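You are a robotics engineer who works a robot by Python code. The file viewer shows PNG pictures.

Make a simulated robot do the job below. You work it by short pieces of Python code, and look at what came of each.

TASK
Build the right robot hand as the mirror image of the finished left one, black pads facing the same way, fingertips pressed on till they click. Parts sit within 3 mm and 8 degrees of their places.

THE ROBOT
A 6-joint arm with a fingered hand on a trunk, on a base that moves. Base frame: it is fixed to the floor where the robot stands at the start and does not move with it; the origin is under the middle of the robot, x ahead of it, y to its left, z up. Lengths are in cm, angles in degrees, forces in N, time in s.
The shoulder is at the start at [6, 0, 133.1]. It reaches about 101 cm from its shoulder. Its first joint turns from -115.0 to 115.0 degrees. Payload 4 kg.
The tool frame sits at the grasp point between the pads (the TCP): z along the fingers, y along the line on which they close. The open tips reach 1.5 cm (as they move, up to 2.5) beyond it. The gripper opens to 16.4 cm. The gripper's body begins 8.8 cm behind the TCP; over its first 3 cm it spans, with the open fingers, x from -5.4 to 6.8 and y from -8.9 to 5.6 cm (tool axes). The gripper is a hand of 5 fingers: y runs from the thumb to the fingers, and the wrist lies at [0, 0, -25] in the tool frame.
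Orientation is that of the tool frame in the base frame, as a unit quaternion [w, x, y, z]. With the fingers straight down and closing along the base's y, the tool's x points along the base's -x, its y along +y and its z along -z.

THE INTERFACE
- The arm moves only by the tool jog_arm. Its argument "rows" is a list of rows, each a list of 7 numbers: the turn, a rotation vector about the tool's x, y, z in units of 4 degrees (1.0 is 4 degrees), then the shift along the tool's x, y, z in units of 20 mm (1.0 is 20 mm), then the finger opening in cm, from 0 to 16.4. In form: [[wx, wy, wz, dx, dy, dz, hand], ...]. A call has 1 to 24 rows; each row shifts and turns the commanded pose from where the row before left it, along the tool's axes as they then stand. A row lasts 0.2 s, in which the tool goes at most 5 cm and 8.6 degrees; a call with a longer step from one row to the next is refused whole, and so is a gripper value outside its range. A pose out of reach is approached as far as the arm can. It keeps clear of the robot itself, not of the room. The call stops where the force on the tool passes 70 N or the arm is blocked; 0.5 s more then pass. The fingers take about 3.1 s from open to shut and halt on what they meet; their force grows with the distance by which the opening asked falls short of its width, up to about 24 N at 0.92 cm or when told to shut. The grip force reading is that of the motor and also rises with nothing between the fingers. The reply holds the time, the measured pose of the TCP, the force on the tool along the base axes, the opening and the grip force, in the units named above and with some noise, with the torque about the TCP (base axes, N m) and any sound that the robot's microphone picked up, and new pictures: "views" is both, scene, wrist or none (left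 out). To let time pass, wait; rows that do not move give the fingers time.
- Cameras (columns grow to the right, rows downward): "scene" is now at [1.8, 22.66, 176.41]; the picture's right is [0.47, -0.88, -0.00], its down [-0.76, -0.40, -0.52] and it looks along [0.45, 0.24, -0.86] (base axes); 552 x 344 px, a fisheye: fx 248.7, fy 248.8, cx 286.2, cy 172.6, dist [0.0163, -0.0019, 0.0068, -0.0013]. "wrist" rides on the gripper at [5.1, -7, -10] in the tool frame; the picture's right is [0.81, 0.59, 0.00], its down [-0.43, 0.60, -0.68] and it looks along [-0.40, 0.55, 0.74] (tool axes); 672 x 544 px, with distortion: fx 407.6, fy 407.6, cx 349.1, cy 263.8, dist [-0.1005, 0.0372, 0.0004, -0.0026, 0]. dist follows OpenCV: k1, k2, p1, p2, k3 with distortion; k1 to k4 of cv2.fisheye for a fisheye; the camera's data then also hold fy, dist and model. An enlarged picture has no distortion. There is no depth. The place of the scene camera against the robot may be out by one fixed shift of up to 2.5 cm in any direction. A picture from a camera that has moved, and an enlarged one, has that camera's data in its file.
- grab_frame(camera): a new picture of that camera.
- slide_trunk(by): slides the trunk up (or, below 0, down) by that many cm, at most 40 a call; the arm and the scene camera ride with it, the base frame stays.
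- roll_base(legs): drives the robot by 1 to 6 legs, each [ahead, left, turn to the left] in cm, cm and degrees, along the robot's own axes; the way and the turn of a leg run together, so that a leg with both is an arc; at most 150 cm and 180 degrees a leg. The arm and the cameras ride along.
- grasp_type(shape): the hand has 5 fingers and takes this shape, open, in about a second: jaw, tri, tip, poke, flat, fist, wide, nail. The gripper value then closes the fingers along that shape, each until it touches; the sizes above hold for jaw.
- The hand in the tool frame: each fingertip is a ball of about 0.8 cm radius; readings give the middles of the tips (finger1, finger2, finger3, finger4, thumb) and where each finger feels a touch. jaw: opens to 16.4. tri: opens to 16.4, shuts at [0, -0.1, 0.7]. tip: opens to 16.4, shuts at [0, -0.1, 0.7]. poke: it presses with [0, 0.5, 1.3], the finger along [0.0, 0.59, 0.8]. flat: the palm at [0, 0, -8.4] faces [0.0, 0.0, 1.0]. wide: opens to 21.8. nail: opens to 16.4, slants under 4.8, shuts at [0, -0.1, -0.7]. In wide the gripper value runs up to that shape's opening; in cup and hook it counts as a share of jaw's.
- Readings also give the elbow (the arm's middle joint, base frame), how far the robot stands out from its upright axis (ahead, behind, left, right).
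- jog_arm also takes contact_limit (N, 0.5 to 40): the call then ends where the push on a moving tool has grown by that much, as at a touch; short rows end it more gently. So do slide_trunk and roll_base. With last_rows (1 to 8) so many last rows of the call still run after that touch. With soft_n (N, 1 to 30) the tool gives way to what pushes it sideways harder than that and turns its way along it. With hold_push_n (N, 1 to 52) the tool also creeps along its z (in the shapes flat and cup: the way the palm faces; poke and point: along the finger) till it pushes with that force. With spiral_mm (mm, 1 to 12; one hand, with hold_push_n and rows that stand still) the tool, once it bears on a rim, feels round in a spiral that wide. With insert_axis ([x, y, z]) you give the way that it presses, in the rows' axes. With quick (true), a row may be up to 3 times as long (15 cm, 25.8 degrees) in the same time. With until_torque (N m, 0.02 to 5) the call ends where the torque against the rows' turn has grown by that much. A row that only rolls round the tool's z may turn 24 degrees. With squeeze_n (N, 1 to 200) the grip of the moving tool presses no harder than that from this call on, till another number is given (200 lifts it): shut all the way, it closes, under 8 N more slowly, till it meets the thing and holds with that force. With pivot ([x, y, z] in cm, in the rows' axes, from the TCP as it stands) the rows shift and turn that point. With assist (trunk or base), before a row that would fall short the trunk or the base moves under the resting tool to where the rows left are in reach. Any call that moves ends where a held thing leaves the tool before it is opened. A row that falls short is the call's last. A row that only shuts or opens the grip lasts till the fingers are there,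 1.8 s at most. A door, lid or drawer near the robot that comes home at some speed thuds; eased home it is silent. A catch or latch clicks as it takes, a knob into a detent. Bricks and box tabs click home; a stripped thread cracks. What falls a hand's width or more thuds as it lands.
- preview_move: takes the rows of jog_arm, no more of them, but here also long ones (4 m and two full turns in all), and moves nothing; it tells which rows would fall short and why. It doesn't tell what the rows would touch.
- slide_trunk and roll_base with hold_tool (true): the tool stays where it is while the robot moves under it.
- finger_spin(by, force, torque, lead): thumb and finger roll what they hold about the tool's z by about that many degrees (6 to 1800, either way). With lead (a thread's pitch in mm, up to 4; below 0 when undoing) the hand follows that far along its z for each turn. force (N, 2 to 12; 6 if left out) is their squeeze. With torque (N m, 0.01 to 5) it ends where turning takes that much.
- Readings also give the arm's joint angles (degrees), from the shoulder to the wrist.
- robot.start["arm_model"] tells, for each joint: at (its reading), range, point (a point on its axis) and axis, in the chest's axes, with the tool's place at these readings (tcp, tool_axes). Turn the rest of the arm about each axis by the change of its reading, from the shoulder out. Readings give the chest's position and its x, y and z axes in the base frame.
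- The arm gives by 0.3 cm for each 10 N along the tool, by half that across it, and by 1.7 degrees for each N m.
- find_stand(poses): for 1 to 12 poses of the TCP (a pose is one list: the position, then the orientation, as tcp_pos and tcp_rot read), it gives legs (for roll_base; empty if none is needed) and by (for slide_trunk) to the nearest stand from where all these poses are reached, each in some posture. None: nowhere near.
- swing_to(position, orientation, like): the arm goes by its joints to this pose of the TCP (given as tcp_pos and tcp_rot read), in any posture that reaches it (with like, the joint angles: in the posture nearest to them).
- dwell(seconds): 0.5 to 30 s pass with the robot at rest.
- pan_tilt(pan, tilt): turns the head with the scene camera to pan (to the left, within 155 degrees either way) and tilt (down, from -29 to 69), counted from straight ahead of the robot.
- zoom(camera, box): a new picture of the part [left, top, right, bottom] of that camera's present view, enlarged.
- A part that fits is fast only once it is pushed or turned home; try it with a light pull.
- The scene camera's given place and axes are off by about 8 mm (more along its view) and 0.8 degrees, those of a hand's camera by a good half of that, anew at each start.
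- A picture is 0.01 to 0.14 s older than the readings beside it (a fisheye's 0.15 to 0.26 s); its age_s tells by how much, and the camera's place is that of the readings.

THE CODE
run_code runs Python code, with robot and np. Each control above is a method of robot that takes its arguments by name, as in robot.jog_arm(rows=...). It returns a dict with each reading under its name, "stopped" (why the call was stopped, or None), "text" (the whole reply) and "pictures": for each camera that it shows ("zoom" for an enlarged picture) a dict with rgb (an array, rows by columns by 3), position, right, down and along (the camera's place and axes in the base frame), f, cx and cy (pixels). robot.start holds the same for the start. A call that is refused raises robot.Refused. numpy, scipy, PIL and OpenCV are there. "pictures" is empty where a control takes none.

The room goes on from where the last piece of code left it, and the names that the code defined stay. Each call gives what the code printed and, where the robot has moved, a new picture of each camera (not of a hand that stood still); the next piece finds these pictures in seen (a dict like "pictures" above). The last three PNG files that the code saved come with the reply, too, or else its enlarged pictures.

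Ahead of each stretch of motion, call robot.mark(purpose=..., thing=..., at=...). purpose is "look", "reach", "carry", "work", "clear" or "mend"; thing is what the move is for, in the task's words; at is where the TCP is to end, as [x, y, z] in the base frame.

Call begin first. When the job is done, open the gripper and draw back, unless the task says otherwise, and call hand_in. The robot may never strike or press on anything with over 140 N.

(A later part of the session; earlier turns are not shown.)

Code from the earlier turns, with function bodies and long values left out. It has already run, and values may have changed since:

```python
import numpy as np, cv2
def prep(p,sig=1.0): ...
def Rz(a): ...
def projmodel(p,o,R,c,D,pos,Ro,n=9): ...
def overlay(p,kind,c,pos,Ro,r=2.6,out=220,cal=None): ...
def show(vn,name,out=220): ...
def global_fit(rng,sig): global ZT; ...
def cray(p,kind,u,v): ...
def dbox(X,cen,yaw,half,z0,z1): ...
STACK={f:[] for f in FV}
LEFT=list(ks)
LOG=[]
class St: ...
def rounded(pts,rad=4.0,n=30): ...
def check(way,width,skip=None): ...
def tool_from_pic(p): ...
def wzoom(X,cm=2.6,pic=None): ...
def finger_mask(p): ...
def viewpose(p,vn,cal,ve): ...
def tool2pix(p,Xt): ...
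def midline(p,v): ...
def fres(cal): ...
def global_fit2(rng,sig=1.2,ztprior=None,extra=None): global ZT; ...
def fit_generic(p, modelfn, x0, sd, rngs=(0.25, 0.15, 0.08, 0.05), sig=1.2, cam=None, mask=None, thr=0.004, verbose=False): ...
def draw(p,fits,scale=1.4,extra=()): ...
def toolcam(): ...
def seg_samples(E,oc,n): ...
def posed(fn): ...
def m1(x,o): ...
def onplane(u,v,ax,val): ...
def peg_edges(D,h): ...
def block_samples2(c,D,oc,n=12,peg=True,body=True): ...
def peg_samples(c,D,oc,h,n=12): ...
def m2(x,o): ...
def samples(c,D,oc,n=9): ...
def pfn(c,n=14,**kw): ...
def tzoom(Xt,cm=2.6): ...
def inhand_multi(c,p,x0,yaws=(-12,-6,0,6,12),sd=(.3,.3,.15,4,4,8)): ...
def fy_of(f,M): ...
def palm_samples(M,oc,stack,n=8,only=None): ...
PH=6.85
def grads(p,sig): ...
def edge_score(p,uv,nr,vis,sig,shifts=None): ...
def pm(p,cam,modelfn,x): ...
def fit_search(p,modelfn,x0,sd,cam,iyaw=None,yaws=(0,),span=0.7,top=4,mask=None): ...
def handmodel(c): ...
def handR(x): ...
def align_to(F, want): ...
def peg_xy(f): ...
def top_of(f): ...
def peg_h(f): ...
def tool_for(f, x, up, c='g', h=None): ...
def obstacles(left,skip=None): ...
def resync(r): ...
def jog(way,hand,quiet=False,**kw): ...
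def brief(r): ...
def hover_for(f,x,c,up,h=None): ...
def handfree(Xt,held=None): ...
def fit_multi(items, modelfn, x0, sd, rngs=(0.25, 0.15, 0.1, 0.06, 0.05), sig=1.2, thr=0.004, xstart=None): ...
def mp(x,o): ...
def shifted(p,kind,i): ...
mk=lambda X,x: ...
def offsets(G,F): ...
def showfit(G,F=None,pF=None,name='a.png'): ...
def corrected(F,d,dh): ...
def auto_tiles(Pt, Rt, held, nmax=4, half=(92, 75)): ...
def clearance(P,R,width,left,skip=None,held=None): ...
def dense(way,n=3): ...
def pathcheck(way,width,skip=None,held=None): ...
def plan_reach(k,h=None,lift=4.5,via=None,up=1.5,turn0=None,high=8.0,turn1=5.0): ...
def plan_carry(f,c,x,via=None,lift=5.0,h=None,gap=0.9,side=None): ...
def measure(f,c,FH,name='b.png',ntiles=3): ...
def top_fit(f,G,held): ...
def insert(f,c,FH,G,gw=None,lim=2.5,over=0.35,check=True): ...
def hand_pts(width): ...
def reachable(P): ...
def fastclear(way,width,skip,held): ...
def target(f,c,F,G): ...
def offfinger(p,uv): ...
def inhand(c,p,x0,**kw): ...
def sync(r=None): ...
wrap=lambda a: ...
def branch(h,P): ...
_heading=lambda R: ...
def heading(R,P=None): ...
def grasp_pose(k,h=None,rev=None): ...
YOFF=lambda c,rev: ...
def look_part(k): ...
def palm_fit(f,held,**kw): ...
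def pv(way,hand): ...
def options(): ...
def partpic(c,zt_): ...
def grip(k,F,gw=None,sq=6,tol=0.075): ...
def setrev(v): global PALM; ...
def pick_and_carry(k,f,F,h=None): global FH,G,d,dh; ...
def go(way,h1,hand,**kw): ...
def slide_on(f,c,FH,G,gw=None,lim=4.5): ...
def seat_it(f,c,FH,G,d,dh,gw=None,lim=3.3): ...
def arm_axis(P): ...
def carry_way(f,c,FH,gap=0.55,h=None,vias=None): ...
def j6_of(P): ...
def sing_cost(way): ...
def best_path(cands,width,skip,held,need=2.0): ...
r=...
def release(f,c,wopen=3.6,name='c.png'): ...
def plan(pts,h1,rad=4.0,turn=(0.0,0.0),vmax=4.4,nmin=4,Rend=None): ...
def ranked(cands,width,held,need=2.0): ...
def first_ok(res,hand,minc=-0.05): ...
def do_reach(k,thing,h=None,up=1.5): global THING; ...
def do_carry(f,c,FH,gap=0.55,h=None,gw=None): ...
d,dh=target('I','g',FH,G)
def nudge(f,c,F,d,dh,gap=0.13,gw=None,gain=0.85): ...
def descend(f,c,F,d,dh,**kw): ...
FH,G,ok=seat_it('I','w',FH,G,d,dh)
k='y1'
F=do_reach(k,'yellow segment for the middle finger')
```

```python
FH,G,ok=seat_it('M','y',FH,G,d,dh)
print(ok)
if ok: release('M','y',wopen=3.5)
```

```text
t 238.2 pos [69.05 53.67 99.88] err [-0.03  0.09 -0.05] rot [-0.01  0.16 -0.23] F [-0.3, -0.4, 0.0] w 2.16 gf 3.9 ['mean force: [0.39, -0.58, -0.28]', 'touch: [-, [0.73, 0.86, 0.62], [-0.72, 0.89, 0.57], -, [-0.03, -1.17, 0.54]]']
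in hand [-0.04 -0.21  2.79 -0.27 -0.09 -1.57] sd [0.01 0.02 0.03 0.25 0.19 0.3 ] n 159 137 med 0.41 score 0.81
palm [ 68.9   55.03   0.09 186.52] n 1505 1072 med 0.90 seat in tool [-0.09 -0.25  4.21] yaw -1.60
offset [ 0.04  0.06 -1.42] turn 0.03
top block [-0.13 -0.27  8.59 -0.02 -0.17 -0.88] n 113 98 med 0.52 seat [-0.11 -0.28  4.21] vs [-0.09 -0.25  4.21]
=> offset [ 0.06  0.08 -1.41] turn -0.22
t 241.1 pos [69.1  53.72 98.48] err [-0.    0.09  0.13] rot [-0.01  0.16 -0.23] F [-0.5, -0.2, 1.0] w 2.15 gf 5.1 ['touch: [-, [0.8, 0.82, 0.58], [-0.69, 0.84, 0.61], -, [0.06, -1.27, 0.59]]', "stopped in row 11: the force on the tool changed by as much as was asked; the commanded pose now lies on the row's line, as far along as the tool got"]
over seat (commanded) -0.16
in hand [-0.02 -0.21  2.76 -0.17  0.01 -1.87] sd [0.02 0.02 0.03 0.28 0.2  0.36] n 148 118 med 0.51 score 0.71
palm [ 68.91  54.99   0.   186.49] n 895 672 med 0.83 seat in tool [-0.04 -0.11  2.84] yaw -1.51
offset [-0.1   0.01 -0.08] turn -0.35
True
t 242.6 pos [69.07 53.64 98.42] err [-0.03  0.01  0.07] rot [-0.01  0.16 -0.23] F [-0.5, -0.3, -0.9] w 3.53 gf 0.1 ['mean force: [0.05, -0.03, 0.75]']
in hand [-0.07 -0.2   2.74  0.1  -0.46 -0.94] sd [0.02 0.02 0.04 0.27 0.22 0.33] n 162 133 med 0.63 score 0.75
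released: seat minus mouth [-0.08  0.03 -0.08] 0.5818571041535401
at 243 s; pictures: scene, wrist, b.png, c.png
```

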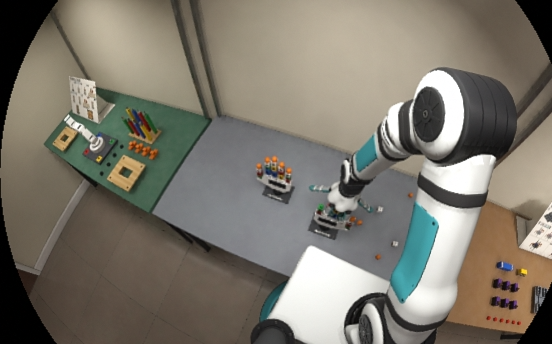

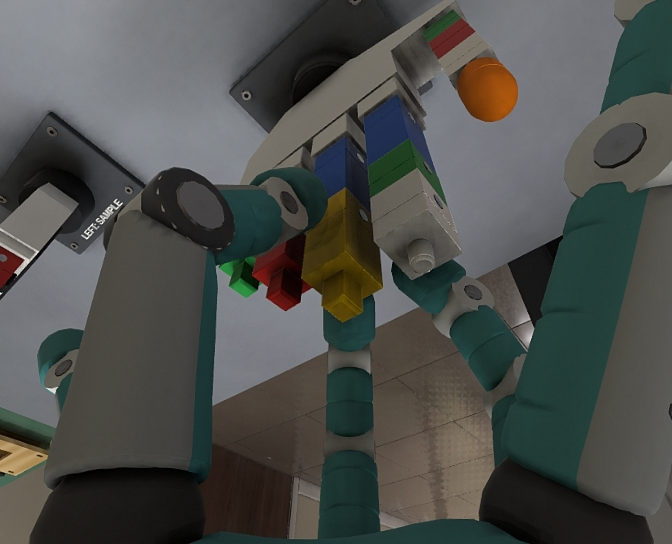

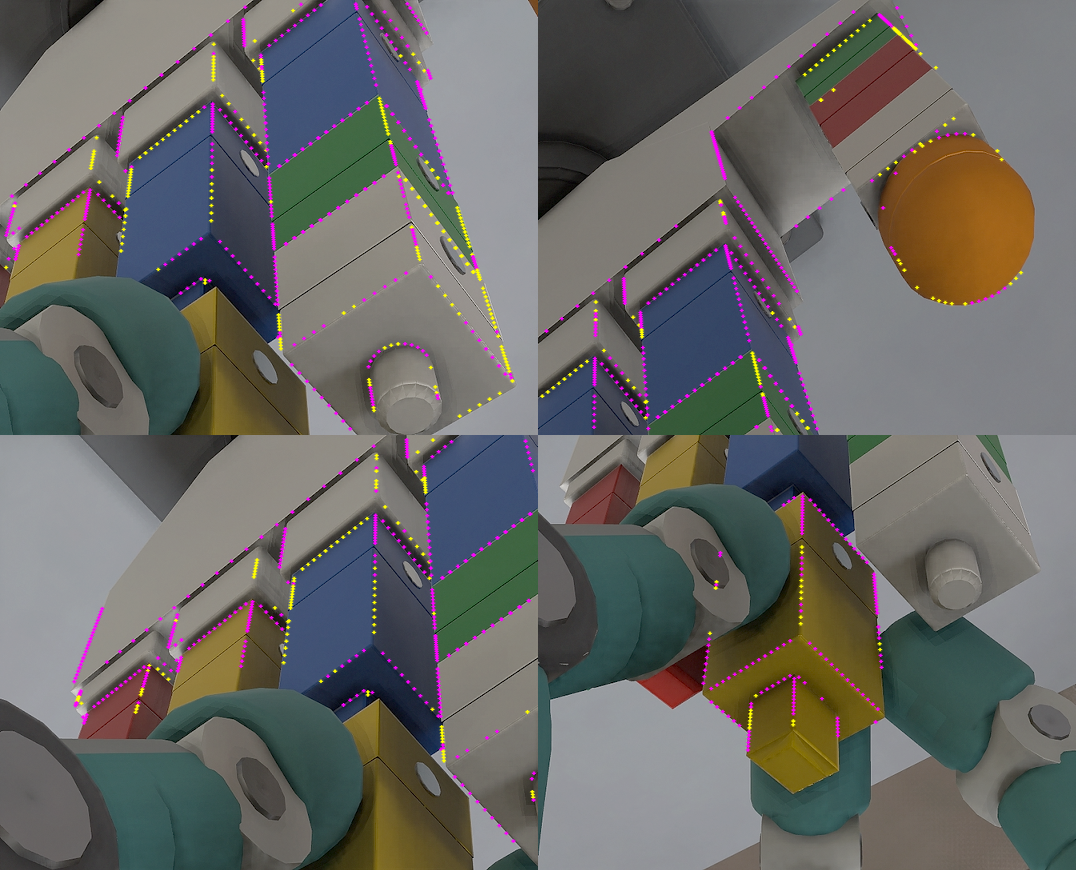

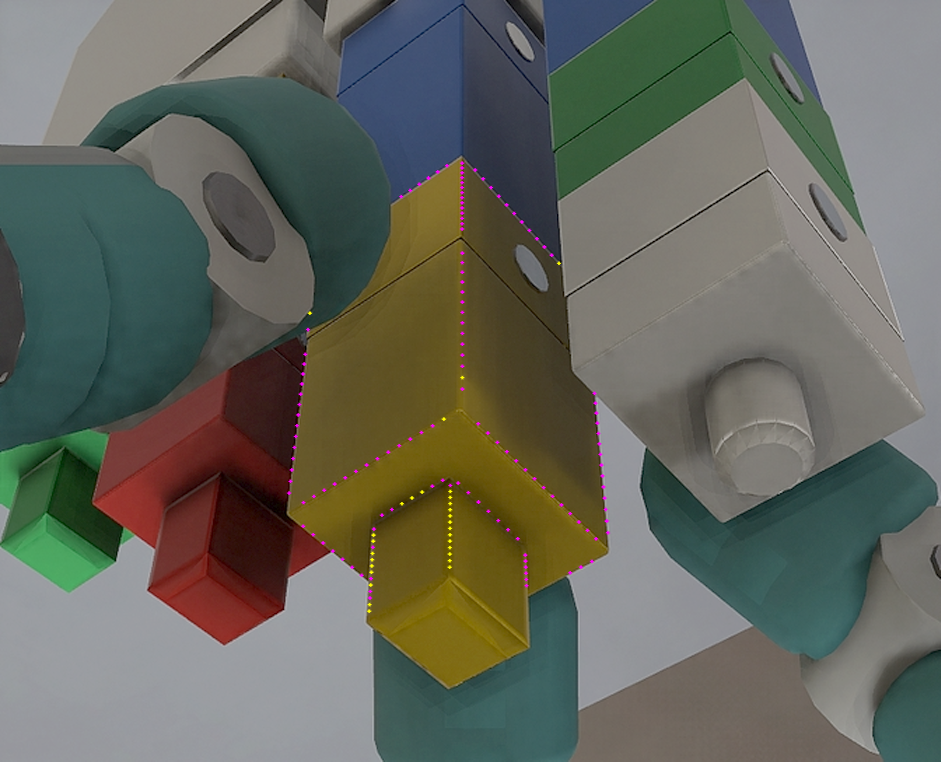

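```python
print(STACK)
options()
import inspect
```

```text
{'L': ['r', 'g'], 'R': ['y', 'r'], 'M': ['b', 'y'], 'I': ['b', 'g', 'w'], 'T': ['g', 'r', 'w', 'o']}
w2 [(0, -82, (2.77, 'o2')), (1, 98, (4.4, 'w4'))]
w4 [(0, -77, (2.32, 'o4')), (1, 103, (3.05, 'o4'))]
w5 [(0, -162, (7.96, 'w4')), (1, 18, (7.41, 'o5'))]
o1 [(-30, 10.98), (-15, 10.43), (0, 8.87), (15, 6.32), (30, 5.1), (45, 6.04), (60, 8.46), (75, 11.43), (90, 11.24), (105, 11.01), (120, 11.38), (135, 12.28), (150, 11.9), (165, 11.18)]
o2 [(-30, -0.2), (-15, -2.07), (0, -2.61), (15, -1.58), (30, -2.22), (45, -1.38), (60, 0.79), (75, -1.22), (90, 0.76), (105, 0.05), (120, 0.4), (135, 1.84), (150, 1.63), (165, 1.11)]
o4 [(-30, 4.14), (-15, 3.3), (0, 2.49), (15, 2.58), (30, 3.4), (45, 3.2), (60, 0.72), (75, -1.1), (90, -0.12), (105, 2.25), (120, 3.76), (135, 2.75), (150, 2.26), (165, 2.81)]
o5 [(-30, 8.59), (-15, 11.34), (0, 10.91), (15, 11.08), (30, 11.67), (45, 8.67), (60, 6.14), (75, 4.98), (90, 6.0), (105, 8.47), (120, 9.97), (135, 8.85), (150, 6.67), (165, 6.07)]
at 243 s; pictures: none, as the robot has not moved
```

```python
setrev(1); k='w4'; F=do_reach(k,'white segment for the little finger')
if F is not None: print(F['score'])
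```

```text
16 rows, heading 102.9 len 45 bad 0.00 [0.4 1.8 3.  2.2 2.9 3.7 4.1 4.8 5.7 9.  9.  5.  2.7 1.3 0.6 0.6] at grasp (3.05, 'o4')
t 246.1 pos [74.91 24.23 81.29] err [ 0.27 -0.09 -0.05] rot [-0.13  0.1   0.61] F [0.5, -0.1, 1.1] w 4.31 gf 0.0 []
in hand [ 0.24  0.14  3.34 -0.08 -0.2   0.99] sd [0.01 0.02 0.03 0.2  0.18 0.2 ] n 203 179 med 0.54 score 0.88
0.8762693816070055
at 246 s; pictures: scene, wrist, a.png
```

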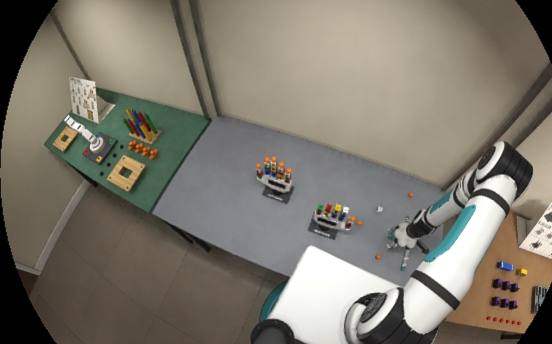

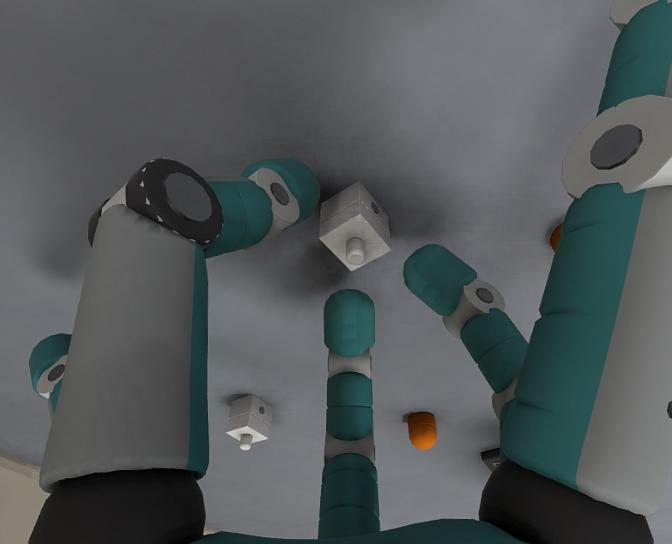

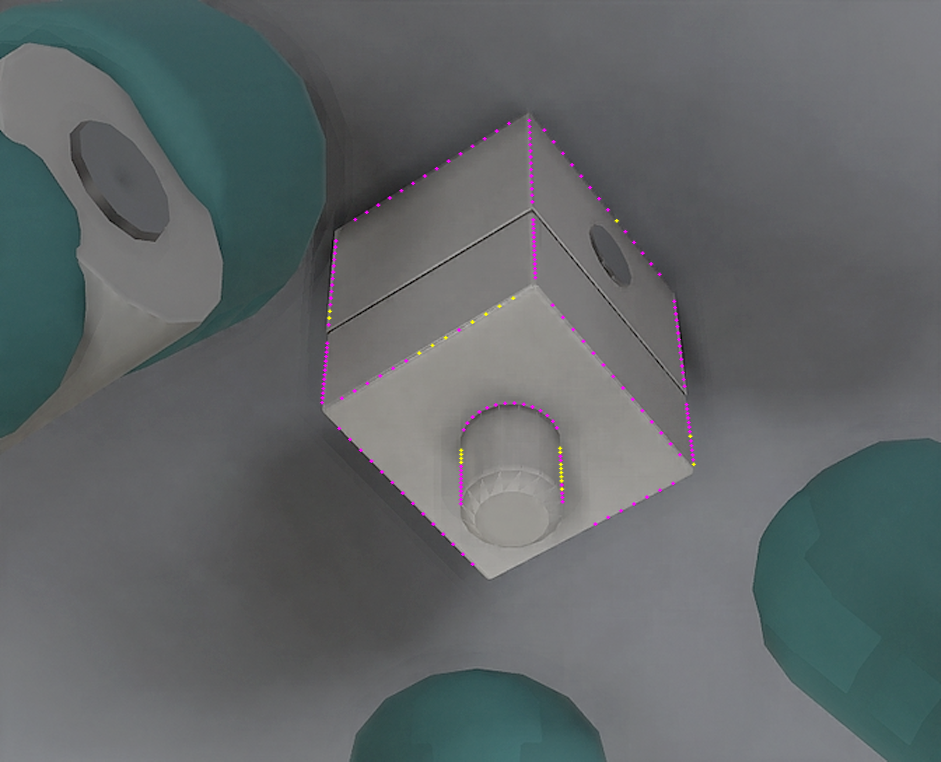

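```python
print(pick_and_carry(k,'L',F))
```

```text
in hand [ 0.03 -0.18  2.01 -0.2  -0.09 -0.71] sd [0.01 0.02 0.03 0.22 0.2  0.28] n 177 151 med 0.58 score 0.84
t 248.9 pos [74.57 24.49 79.9 ] err [ 0.21  0.02 -0.05] rot [ 0.13 -0.1   0.22] F [-0.7, 0.2, 0.3] w 2.17 gf 6.1 ['mean force: [-0.01, -0.11, -0.1]', 'touch: [-, [0.86, 1.03, 0.52], [-0.89, 0.92, 0.57], -, [-0.07, -1.12, 0.63]]']
[[9.99, -3.36, -0.09], [1.06, 1.46, 0.58], [-1.13, 1.48, 0.6], [-9.93, -3.29, -0.07], [-0.03, -1.72, 0.55]]
in hand [ 0.04 -0.02  1.97 -1.15  0.39 -0.7 ] sd [0.02 0.03 0.04 0.39 0.28 0.27] n 141 128 med 0.37 score 0.75
17 rows, heading 186.1 len 53 bad 0.00 [4.4 5.8 7.4 9.  9.  5.2 4.4 4.  3.1 2.7 3.3 4.  2.5 0.9 0.4 0.4 0.4] seated (0.08, 'fR') (0.32, 'fR')
t 252.4 pos [68.46 59.39 98.83] err [0.12 0.05 0.14] rot [-0.01  0.16  0.18] F [-1.1, 0.4, 0.5] w 2.17 gf 6.0 ['mean force: [0.52, 0.13, -0.21]', 'touch: [-, [0.81, 1.01, 0.6], [-0.81, 0.9, 0.61], -, [0.01, -1.13, 0.59]]']
in hand [ 0.05 -0.04  1.96 -1.    0.59 -0.72] sd [0.01 0.02 0.03 0.35 0.25 0.3 ] n 144 127 med 0.60 score 0.80
palm [ 69.06  55.09   0.16 186.62] n 1642 1099 med 1.13 seat in tool [ 0.17 -0.21  3.73] yaw -0.21
offset [ 0.18 -0.1  -1.78] turn -0.51
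top block [ 0.14 -0.22  5.83 -0.19 -0.36 -0.79] n 139 124 med 0.51 seat [ 0.15 -0.22  3.73] vs [ 0.17 -0.21  3.73]
=> offset [ 0.19 -0.09 -1.78] turn -0.31
True
at 252 s; pictures: scene, wrist, a.png, b.png
```

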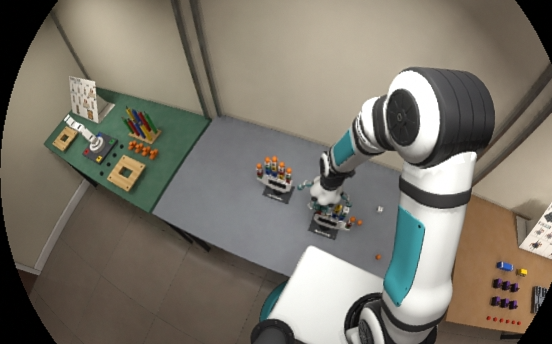

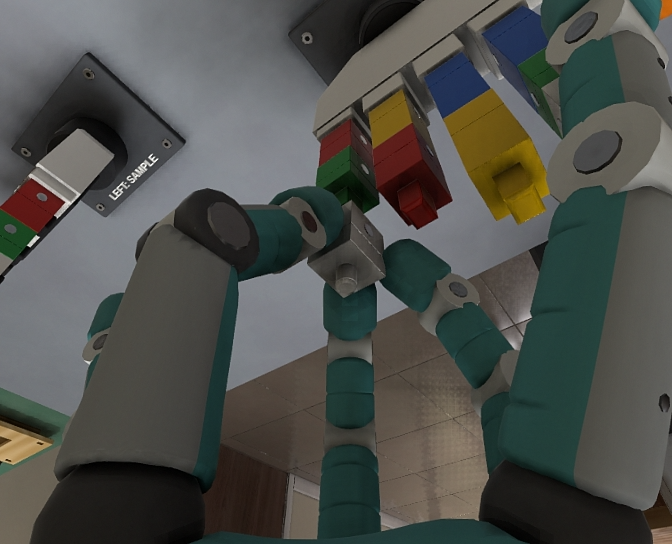

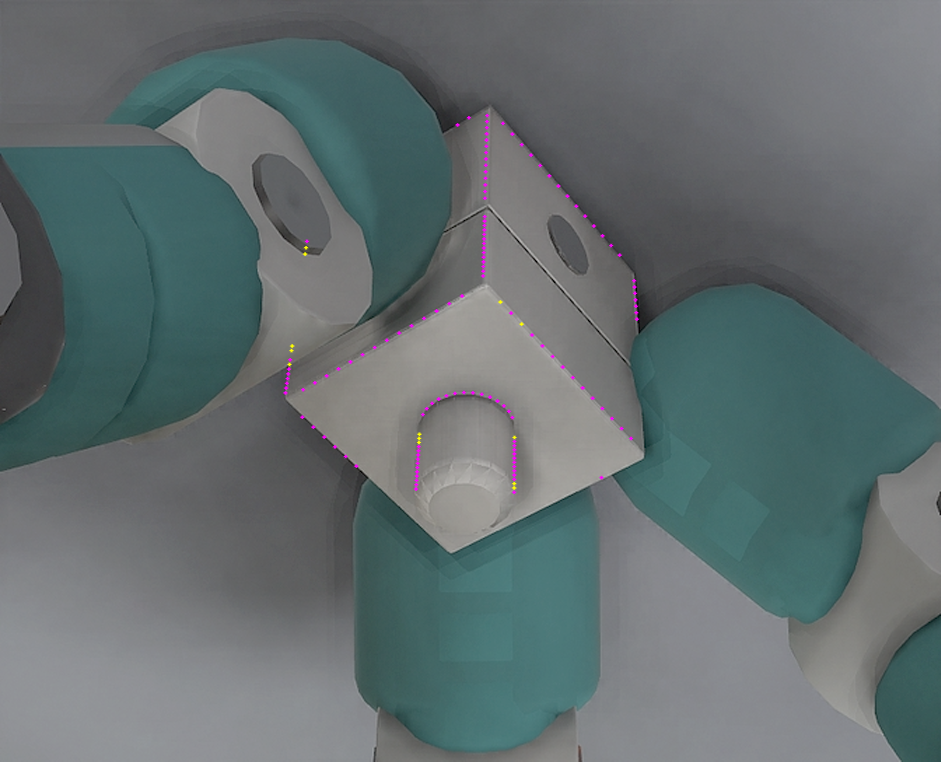

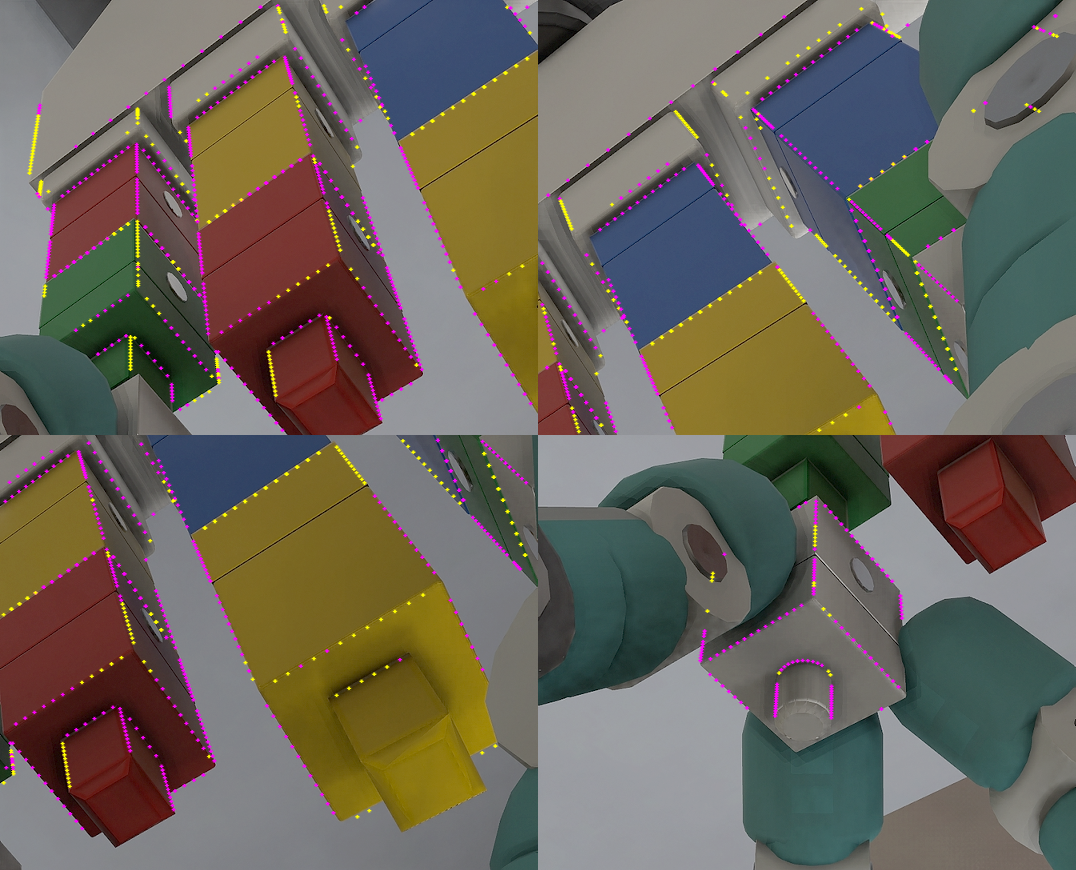

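```python
FH,G,ok=seat_it('L','w',FH,G,d,dh)
print(ok)
if ok: release('L','w',wopen=3.5)
```

```text
t 253.2 pos [68.59 59.34 98.23] err [ 0.08  0.08 -0.01] rot [-0.01  0.16  0.18] F [0.9, -0.3, 0.5] w 2.13 gf 6.4 ['mean force: [0.49, 0.48, 0.21]', 'touch: [-, [0.93, 1.01, 0.63], [-0.95, 0.84, 0.6], -, [-0.04, -1.09, 0.65]]']
in hand [ 0.06 -0.05  1.95 -0.95  0.59 -0.65] sd [0.01 0.02 0.03 0.37 0.25 0.33] n 144 118 med 0.51 score 0.83
palm [ 69.04  54.99   0.08 186.81] n 1569 1079 med 1.02 seat in tool [0.07 0.02 3.21] yaw -0.49
offset [-0.07 -0.02 -1.26] turn -0.16
top block [ 0.04  0.01  5.33  0.23 -0.23 -0.86] n 94 79 med 0.55 seat [0.05 0.02 3.23] vs [0.07 0.02 3.21]
=> offset [-0.07 -0.   -1.28] turn -0.03
t 255.9 pos [68.53 59.42 96.96] err [0.08 0.18 0.16] rot [-0.01  0.16  0.18] F [-0.1, -0.5, 0.3] w 2.18 gf 6.0 ['touch: [-, [0.9, 0.95, 0.59], [-0.92, 0.89, 0.59], -, [-0.02, -1.12, 0.5]]', "stopped in row 10: the force on the tool changed by as much as was asked; the commanded pose now lies on the row's line, as far along as the tool got"]
over seat (commanded) -0.16
in hand [ 0.01 -0.01  1.93 -0.22  0.1  -0.22] sd [0.01 0.02 0.03 0.4  0.25 0.28] n 146 132 med 0.57 score 0.82
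palm [ 68.94  55.08  -0.04 186.72] n 981 668 med 0.97 seat in tool [0.05 0.01 1.93] yaw -0.38
offset [-0.02 -0.04 -0.  ] turn 0.15
True
t 257.4 pos [68.48 59.21 96.84] err [ 0.03 -0.03  0.04] rot [-0.01  0.16  0.18] F [0.2, 0.3, 0.6] w 3.62 gf 0.1 ['mean force: [0.02, 0.25, 0.39]']
in hand [ 0.01 -0.05  1.9   0.47  0.15  0.61] sd [0.01 0.02 0.03 0.34 0.27 0.25] n 185 181 med 0.28 score 0.93
released: seat minus mouth [-0.03  0.03 -0.04] 0.9638895646355911
at 257 s; pictures: scene, wrist, b.png, c.png
```

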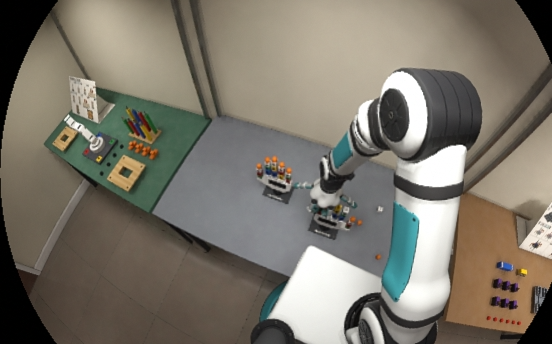

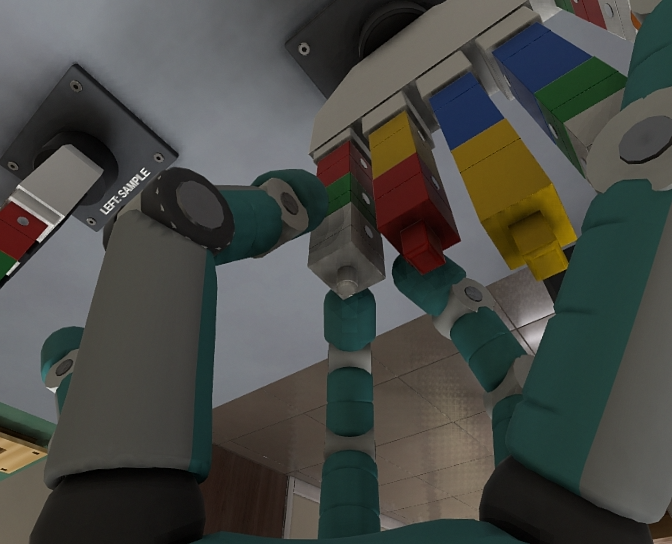

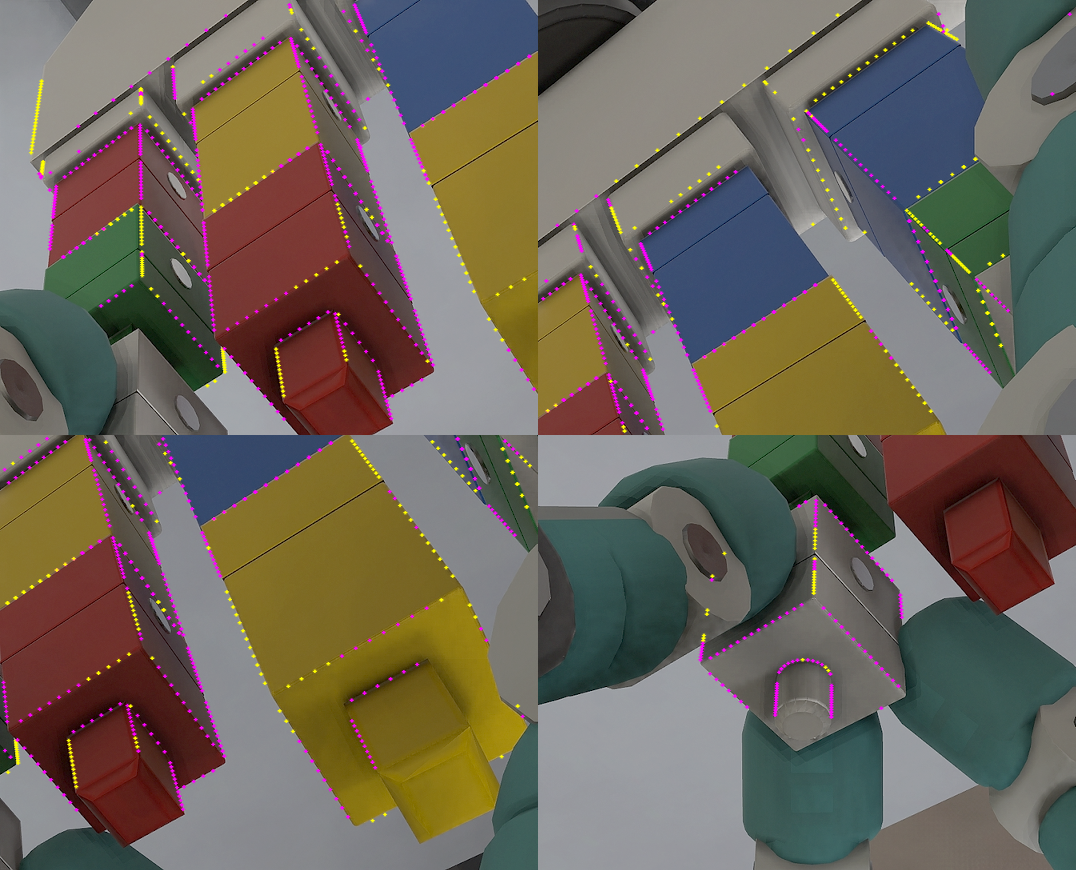

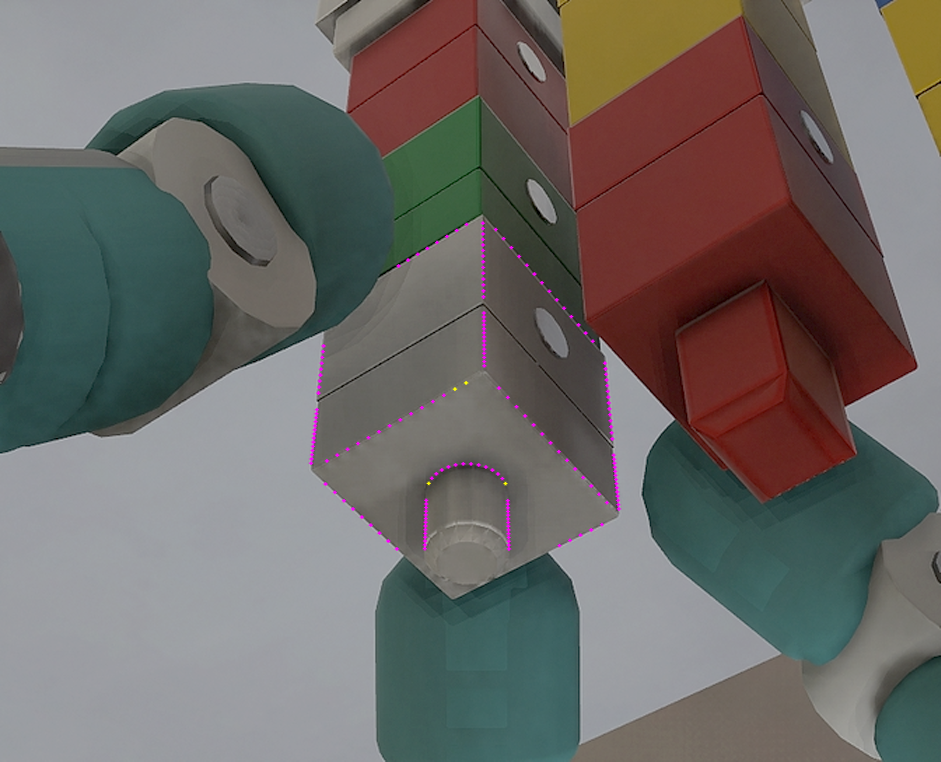

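```python
print(STACK)
try: print(r['text'][:1500])
except Exception as e: print(e)
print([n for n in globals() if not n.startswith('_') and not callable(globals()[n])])
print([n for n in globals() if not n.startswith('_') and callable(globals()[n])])
options()
```

```text
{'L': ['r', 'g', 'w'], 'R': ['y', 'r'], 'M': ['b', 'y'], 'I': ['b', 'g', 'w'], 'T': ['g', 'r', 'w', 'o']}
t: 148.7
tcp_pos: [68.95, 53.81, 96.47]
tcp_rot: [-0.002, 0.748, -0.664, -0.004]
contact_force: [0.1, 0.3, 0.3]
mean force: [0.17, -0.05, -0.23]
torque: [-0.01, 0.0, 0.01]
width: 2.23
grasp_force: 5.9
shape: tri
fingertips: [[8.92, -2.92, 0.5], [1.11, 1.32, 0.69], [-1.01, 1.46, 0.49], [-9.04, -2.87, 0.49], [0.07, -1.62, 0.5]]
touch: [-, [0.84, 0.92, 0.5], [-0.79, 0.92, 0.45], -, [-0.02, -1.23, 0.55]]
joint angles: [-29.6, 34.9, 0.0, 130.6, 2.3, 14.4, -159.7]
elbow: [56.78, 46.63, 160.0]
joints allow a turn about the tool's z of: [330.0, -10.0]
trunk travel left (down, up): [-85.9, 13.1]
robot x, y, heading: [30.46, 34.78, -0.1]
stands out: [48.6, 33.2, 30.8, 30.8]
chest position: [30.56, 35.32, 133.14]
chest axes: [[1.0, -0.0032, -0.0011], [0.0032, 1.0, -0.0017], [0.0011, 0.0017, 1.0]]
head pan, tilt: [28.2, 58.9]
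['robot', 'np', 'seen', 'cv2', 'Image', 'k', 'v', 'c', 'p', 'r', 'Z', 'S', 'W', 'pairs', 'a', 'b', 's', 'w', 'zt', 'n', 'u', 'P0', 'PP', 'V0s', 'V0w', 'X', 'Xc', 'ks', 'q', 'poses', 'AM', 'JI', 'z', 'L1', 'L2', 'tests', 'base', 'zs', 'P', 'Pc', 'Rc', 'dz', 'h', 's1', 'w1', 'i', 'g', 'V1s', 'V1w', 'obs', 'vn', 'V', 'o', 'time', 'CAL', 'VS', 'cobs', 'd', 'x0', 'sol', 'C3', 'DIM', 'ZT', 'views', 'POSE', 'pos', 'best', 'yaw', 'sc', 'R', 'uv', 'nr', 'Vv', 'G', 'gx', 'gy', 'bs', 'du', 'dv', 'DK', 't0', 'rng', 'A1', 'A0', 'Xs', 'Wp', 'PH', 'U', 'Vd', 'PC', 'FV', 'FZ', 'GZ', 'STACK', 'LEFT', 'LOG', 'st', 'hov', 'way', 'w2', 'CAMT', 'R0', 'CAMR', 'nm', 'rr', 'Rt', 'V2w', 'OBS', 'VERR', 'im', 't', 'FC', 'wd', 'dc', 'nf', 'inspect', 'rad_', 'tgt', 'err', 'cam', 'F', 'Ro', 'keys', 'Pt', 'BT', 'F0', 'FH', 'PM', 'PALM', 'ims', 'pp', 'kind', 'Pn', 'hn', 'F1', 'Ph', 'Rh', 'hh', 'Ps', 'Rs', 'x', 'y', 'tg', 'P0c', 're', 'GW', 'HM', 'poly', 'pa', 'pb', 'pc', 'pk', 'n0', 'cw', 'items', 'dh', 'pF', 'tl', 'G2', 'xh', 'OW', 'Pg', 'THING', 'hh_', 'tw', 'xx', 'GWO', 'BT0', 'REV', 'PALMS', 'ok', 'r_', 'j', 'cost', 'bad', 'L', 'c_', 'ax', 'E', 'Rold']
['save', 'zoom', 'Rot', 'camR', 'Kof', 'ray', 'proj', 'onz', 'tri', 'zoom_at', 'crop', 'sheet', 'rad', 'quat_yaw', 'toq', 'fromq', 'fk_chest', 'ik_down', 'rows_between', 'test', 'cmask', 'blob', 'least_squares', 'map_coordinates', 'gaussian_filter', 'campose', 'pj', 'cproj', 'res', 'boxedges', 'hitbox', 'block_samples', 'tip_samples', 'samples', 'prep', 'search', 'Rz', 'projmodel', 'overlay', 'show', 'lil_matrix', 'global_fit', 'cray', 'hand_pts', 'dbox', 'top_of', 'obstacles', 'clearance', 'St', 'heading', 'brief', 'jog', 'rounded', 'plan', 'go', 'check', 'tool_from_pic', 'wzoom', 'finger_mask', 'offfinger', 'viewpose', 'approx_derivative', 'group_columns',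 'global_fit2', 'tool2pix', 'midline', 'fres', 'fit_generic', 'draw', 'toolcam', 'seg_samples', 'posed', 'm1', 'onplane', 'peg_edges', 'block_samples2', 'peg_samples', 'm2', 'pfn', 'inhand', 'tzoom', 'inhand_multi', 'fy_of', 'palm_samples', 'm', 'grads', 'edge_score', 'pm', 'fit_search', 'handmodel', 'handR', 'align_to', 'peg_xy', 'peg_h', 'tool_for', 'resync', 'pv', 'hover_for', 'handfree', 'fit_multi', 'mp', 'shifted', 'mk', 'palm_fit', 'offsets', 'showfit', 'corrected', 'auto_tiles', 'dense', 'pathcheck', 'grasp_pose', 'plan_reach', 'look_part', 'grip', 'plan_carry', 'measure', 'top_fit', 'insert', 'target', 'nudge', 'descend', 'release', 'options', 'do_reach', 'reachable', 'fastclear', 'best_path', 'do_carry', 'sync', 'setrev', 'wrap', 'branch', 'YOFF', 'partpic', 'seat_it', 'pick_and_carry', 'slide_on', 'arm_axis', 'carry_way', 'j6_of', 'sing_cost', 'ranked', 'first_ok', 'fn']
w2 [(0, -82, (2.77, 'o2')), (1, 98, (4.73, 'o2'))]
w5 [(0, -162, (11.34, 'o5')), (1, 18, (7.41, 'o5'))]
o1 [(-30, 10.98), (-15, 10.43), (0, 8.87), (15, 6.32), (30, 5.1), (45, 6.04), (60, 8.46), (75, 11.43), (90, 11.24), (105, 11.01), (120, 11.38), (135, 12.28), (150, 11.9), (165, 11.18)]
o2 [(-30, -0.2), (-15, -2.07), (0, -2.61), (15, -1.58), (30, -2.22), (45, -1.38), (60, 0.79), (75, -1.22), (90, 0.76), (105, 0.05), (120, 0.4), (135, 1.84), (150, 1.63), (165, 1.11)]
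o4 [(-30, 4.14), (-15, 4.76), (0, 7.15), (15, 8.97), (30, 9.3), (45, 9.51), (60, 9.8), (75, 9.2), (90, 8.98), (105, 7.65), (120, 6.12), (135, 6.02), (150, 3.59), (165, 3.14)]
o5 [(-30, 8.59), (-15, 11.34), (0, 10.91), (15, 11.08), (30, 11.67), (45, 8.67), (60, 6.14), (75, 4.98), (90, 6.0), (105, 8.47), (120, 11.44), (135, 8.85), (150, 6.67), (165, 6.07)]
at 257 s; pictures: none, as the robot has not moved
```

```python
print(type(LOG),len(LOG))
def tips_of(x):
    if isinstance(x,dict): return x
for i,x in enumerate(LOG):
    rr_=x if isinstance(x,dict) else [y for y in x if isinstance(y,dict)][0]
    if 'fingertips' in rr_ and rr_.get('shape')=='tri':
        ft=np.array(rr_['fingertips'])
        if ft[0,0]<9.3 or 'snap' in rr_['text']: print(i,rr_['t'],rr_['width'],rr_['grasp_force'],ft[0],ft[3],ft[1],ft[4],'snap' in rr_['text'],rr_['contact_force'])
```

```text
<class 'list'> 112
32 75.8 1.89 6.1 [ 9.25 -3.03  0.37] [-9.54 -3.09  0.31] [1.06 1.3  0.62] [-0.02 -1.38  0.54] False [0.8, -0.7, 0.7]
33 76.5 1.89 5.7 [ 9.25 -3.03  0.37] [-9.54 -3.09  0.31] [1.06 1.3  0.62] [-0.02 -1.38  0.54] False [0.4, -0.3, 0.5]
34 78.3 1.85 5.5 [ 9.25 -3.03  0.37] [-9.54 -3.09  0.31] [1.06 1.3  0.62] [ 0.03 -1.55  0.55] False [-0.4, 0.0, 0.1]
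35 81.9 1.79 20.4 [ 8.92 -2.92  0.48] [-9.88 -3.3   0.07] [0.92 1.33 0.5 ] [ 0.03 -1.28  0.53] True [-0.3, -1.0, 3.9]
40 94.5 2.21 6.0 [ 8.85 -2.79  0.53] [-9.52 -3.07  0.29] [1.03 1.39 0.53] [ 0.01 -1.83  0.58] False [0.0, 1.1, -0.2]
41 95.9 2.21 5.7 [ 8.85 -2.79  0.53] [-9.52 -3.07  0.29] [1.03 1.39 0.53] [ 0.01 -1.83  0.58] False [0.1, -0.5, -0.5]
42 98.8 2.21 6.4 [ 8.85 -2.79  0.53] [-9.52 -3.07  0.29] [1.03 1.39 0.53] [ 0.01 -1.83  0.58] False [0.4, 0.6, 0.2]
47 109.9 2.38 5.0 [ 9.05 -2.97  0.45] [-9.23 -3.    0.41] [1.09 1.57 0.67] [ 0.04 -1.83  0.64] False [-0.5, 0.2, -0.8]
49 113.5 2.39 5.6 [ 9.06 -3.01  0.35] [-9.15 -2.92  0.39] [1.09 1.5  0.67] [ 0.04 -1.83  0.64] False [0.8, -1.1, -0.3]
55 129.2 2.53 6.2 [ 8.91 -2.9   0.52] [-8.86 -2.85  0.54] [1.04 1.53 0.59] [-0.05 -1.92  0.5 ] False [0.3, 1.0, -0.2]
56 130.0 2.5 6.2 [ 8.91 -2.9   0.52] [-8.86 -2.85  0.54] [1.04 1.53 0.59] [-0.05 -1.92  0.5 ] False [-0.4, -0.4, -0.4]
57 131.9 2.43 6.0 [ 8.91 -2.9   0.52] [-8.86 -2.85  0.54] [1.04 1.53 0.59] [-0.05 -1.92  0.5 ] False [1.0, 1.7, -0.8]
58 134.2 2.6 5.5 [ 8.91 -2.9   0.52] [-8.86 -2.85  0.54] [1.13 1.59 0.66] [-0.02 -1.87  0.52] False [0.1, -0.7, 1.2]
63 148.7 2.23 5.9 [ 8.92 -2.92  0.5 ] [-9.04 -2.87  0.49] [1.11 1.32 0.69] [ 0.07 -1.62  0.5 ] False [0.1, 0.3, 0.3]
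64 149.6 2.23 5.8 [ 8.92 -2.92  0.5 ] [-9.04 -2.87  0.49] [1.11 1.32 0.69] [ 0.07 -1.62  0.5 ] False [-0.5, 0.0, -0.2]
65 152.5 2.26 5.6 [ 8.92 -2.92  0.5 ] [-8.96 -2.85  0.51] [1.11 1.32 0.69] [ 0.07 -1.62  0.5 ] False [-1.3, -0.4, 0.6]
70 168.1 2.12 5.8 [ 8.98 -2.91  0.48] [-9.02 -2.9   0.52] [1.02 1.41 0.62] [ 0.   -1.82  0.56] False [-0.2, -0.5, 0.3]
71 168.8 2.12 5.9 [ 8.98 -2.91  0.48] [-8.89 -2.86  0.44] [1.02 1.41 0.62] [ 0.   -1.82  0.56] False [0.4, 0.3, -0.1]
72 171.7 2.13 5.8 [ 8.96 -2.93  0.37] [-8.96 -2.95  0.32] [1.02 1.41 0.62] [-0.04 -1.64  0.63] False [-1.2, -0.4, 2.6]
77 186.6 2.44 5.7 [ 8.94 -2.87  0.51] [-8.89 -2.92  0.42] [1.1  1.54 0.66] [ 0.01 -1.88  0.59] False [0.0, 0.3, 0.1]
78 187.5 2.46 5.6 [ 8.94 -2.87  0.51] [-8.89 -2.92  0.42] [1.1  1.54 0.66] [ 0.01 -1.88  0.59] False [0.8, -0.2, 0.0]
79 190.2 2.43 6.0 [ 8.94 -2.87  0.51] [-8.89 -2.92  0.42] [1.1  1.54 0.66] [ 0.01 -1.88  0.59] False [0.0, 0.2, 1.0]
108 252.4 2.17 6.0 [ 8.94 -2.85  0.49] [-8.85 -2.91  0.48] [1.06 1.46 0.58] [-0.03 -1.72  0.55] False [-1.1, 0.4, 0.5]
109 253.2 2.13 6.4 [ 8.94 -2.85  0.49] [-8.85 -2.91  0.48] [1.06 1.46 0.58] [-0.03 -1.72  0.55] False [0.9, -0.3, 0.5]
110 255.9 2.18 6.0 [ 8.98 -2.92  0.53] [-9.05 -2.88  0.48] [1.06 1.46 0.58] [ 0.01 -1.58  0.67] False [-0.1, -0.5, 0.3]
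at 257 s; pictures: none, as the robot has not moved
```

```python
setrev(1); k='o4'; F=do_reach(k,'fingertip for the little finger',h=145)
if F is not None: print(F['score'])
```

```text
15 rows, heading 145.0 len 50 bad 0.00 [0.3 2.  3.6 3.2 3.4 3.5 2.3 3.7 3.5 6.4 9.  3.8 1.4 0.8 0.8] at grasp (4.29, 'o2')
t 260.7 pos [66.74 29.16 81.07] err [ 0.12  0.1  -0.07] rot [-0.05 -0.15  0.03] F [0.5, -0.7, -0.1] w 4.47 gf 0.1 []
in hand [0.2  0.28 3.11 0.03 0.04 0.  ] sd [0.02 0.02 0.04 0.29 0.28 4.  ] n 66 64 med 0.22 score 1.00
1.0
at 261 s; pictures: scene, wrist, a.png
```

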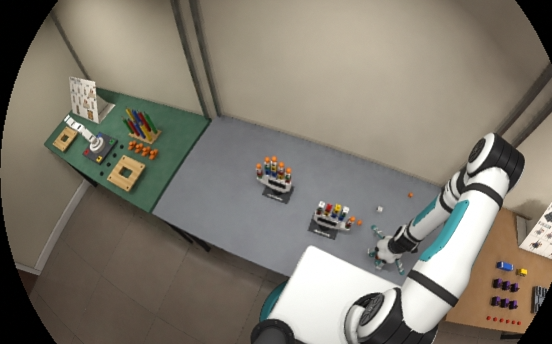

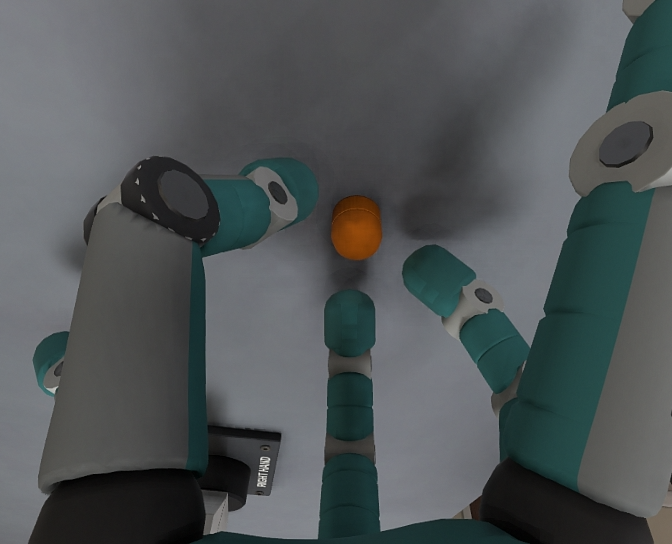

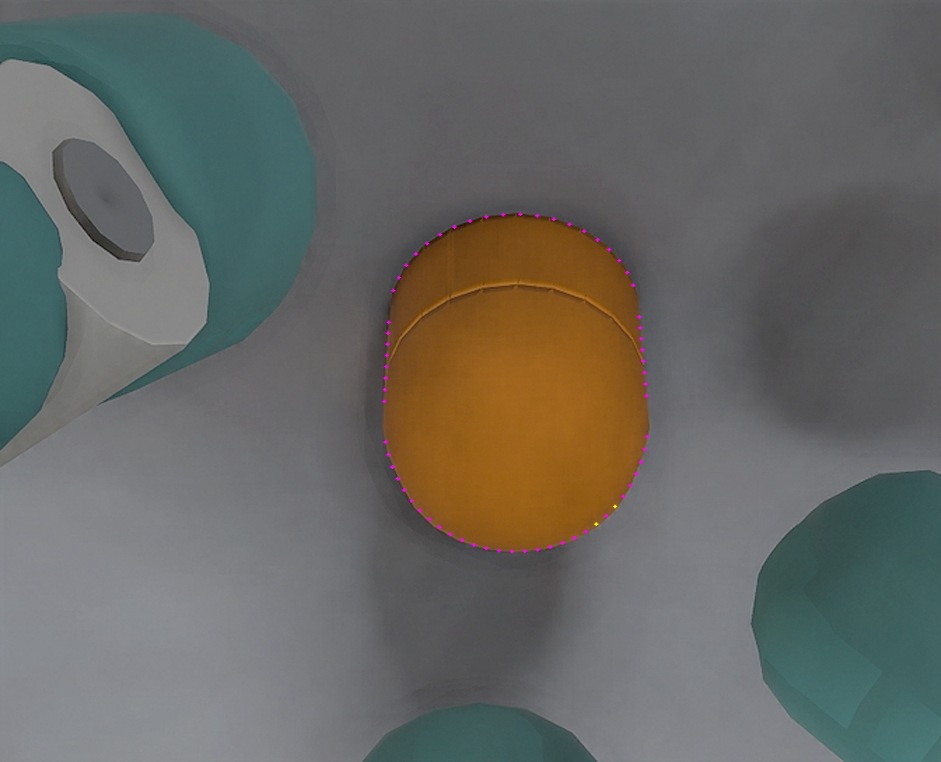

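```python
print(pick_and_carry(k,'L',F,h=PH+180))
```

```text
t 263.1 pos [66.63 28.92 79.7 ] err [ 0.27 -0.07 -0.08] rot [-0.15 -0.21  0.03] F [-0.2, 0.3, -0.6] w 1.89 gf 6.3 ['mean force: [0.01, 0.26, 0.23]', 'touch: [-, [0.59, 0.82, 0.7], [-0.62, 0.68, 0.7], -, [-0.14, -0.9, 0.57]]']
[[10.26, -3.22, -0.15], [0.85, 1.31, 0.58], [-0.82, 1.27, 0.71], [-10.35, -3.34, -0.41], [-0.02, -1.53, 0.53]]
in hand [-0.04  0.06  1.73  0.81 -0.27 -0.  ] sd [0.02 0.04 0.05 1.21 0.97 6.  ] n 48 47 med 0.51 score 0.98
16 rows, heading 186.9 len 48 bad 0.00 [4.8 5.9 7.6 5.6 4.1 4.4 4.4 4.2 2.8 2.7 2.6 3.7 1.6 0.6 0.6 0.6] seated (0.38, 'fR') (0.56, 'fR')
t 266.6 pos [ 68.53  59.39 100.25] err [0.1  0.12 0.01] rot [-0.08 -0.09 -0.2 ] F [0.3, 1.3, -0.4] w 1.82 gf 5.9 ['mean force: [-0.3, -0.01, 0.11]', 'touch: [-, [0.52, 0.72, 0.66], [-0.52, 0.69, 0.57], -, [0.06, -1.1, 0.71]]']
in hand [-0.02 -0.02  1.74 -0.58 -1.08 -0.  ] sd [0.02 0.03 0.04 1.59 1.09 1.  ] n 48 45 med 0.55 score 1.00
palm [ 68.96  55.06  -0.09 186.58] n 1641 1070 med 1.01 seat in tool [ 0.05 -0.07  3.09] yaw 0.05
offset [ 0.06 -0.06 -1.34] turn -0.05
top block [ 0.07 -0.07  5.25  0.65  0.12  0.92] n 116 104 med 0.43 seat [ 0.06 -0.04  3.08] vs [ 0.05 -0.07  3.09]
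=> offset [ 0.03 -0.08 -1.33] turn 0.00
True
at 267 s; pictures: scene, wrist, a.png, b.png
```

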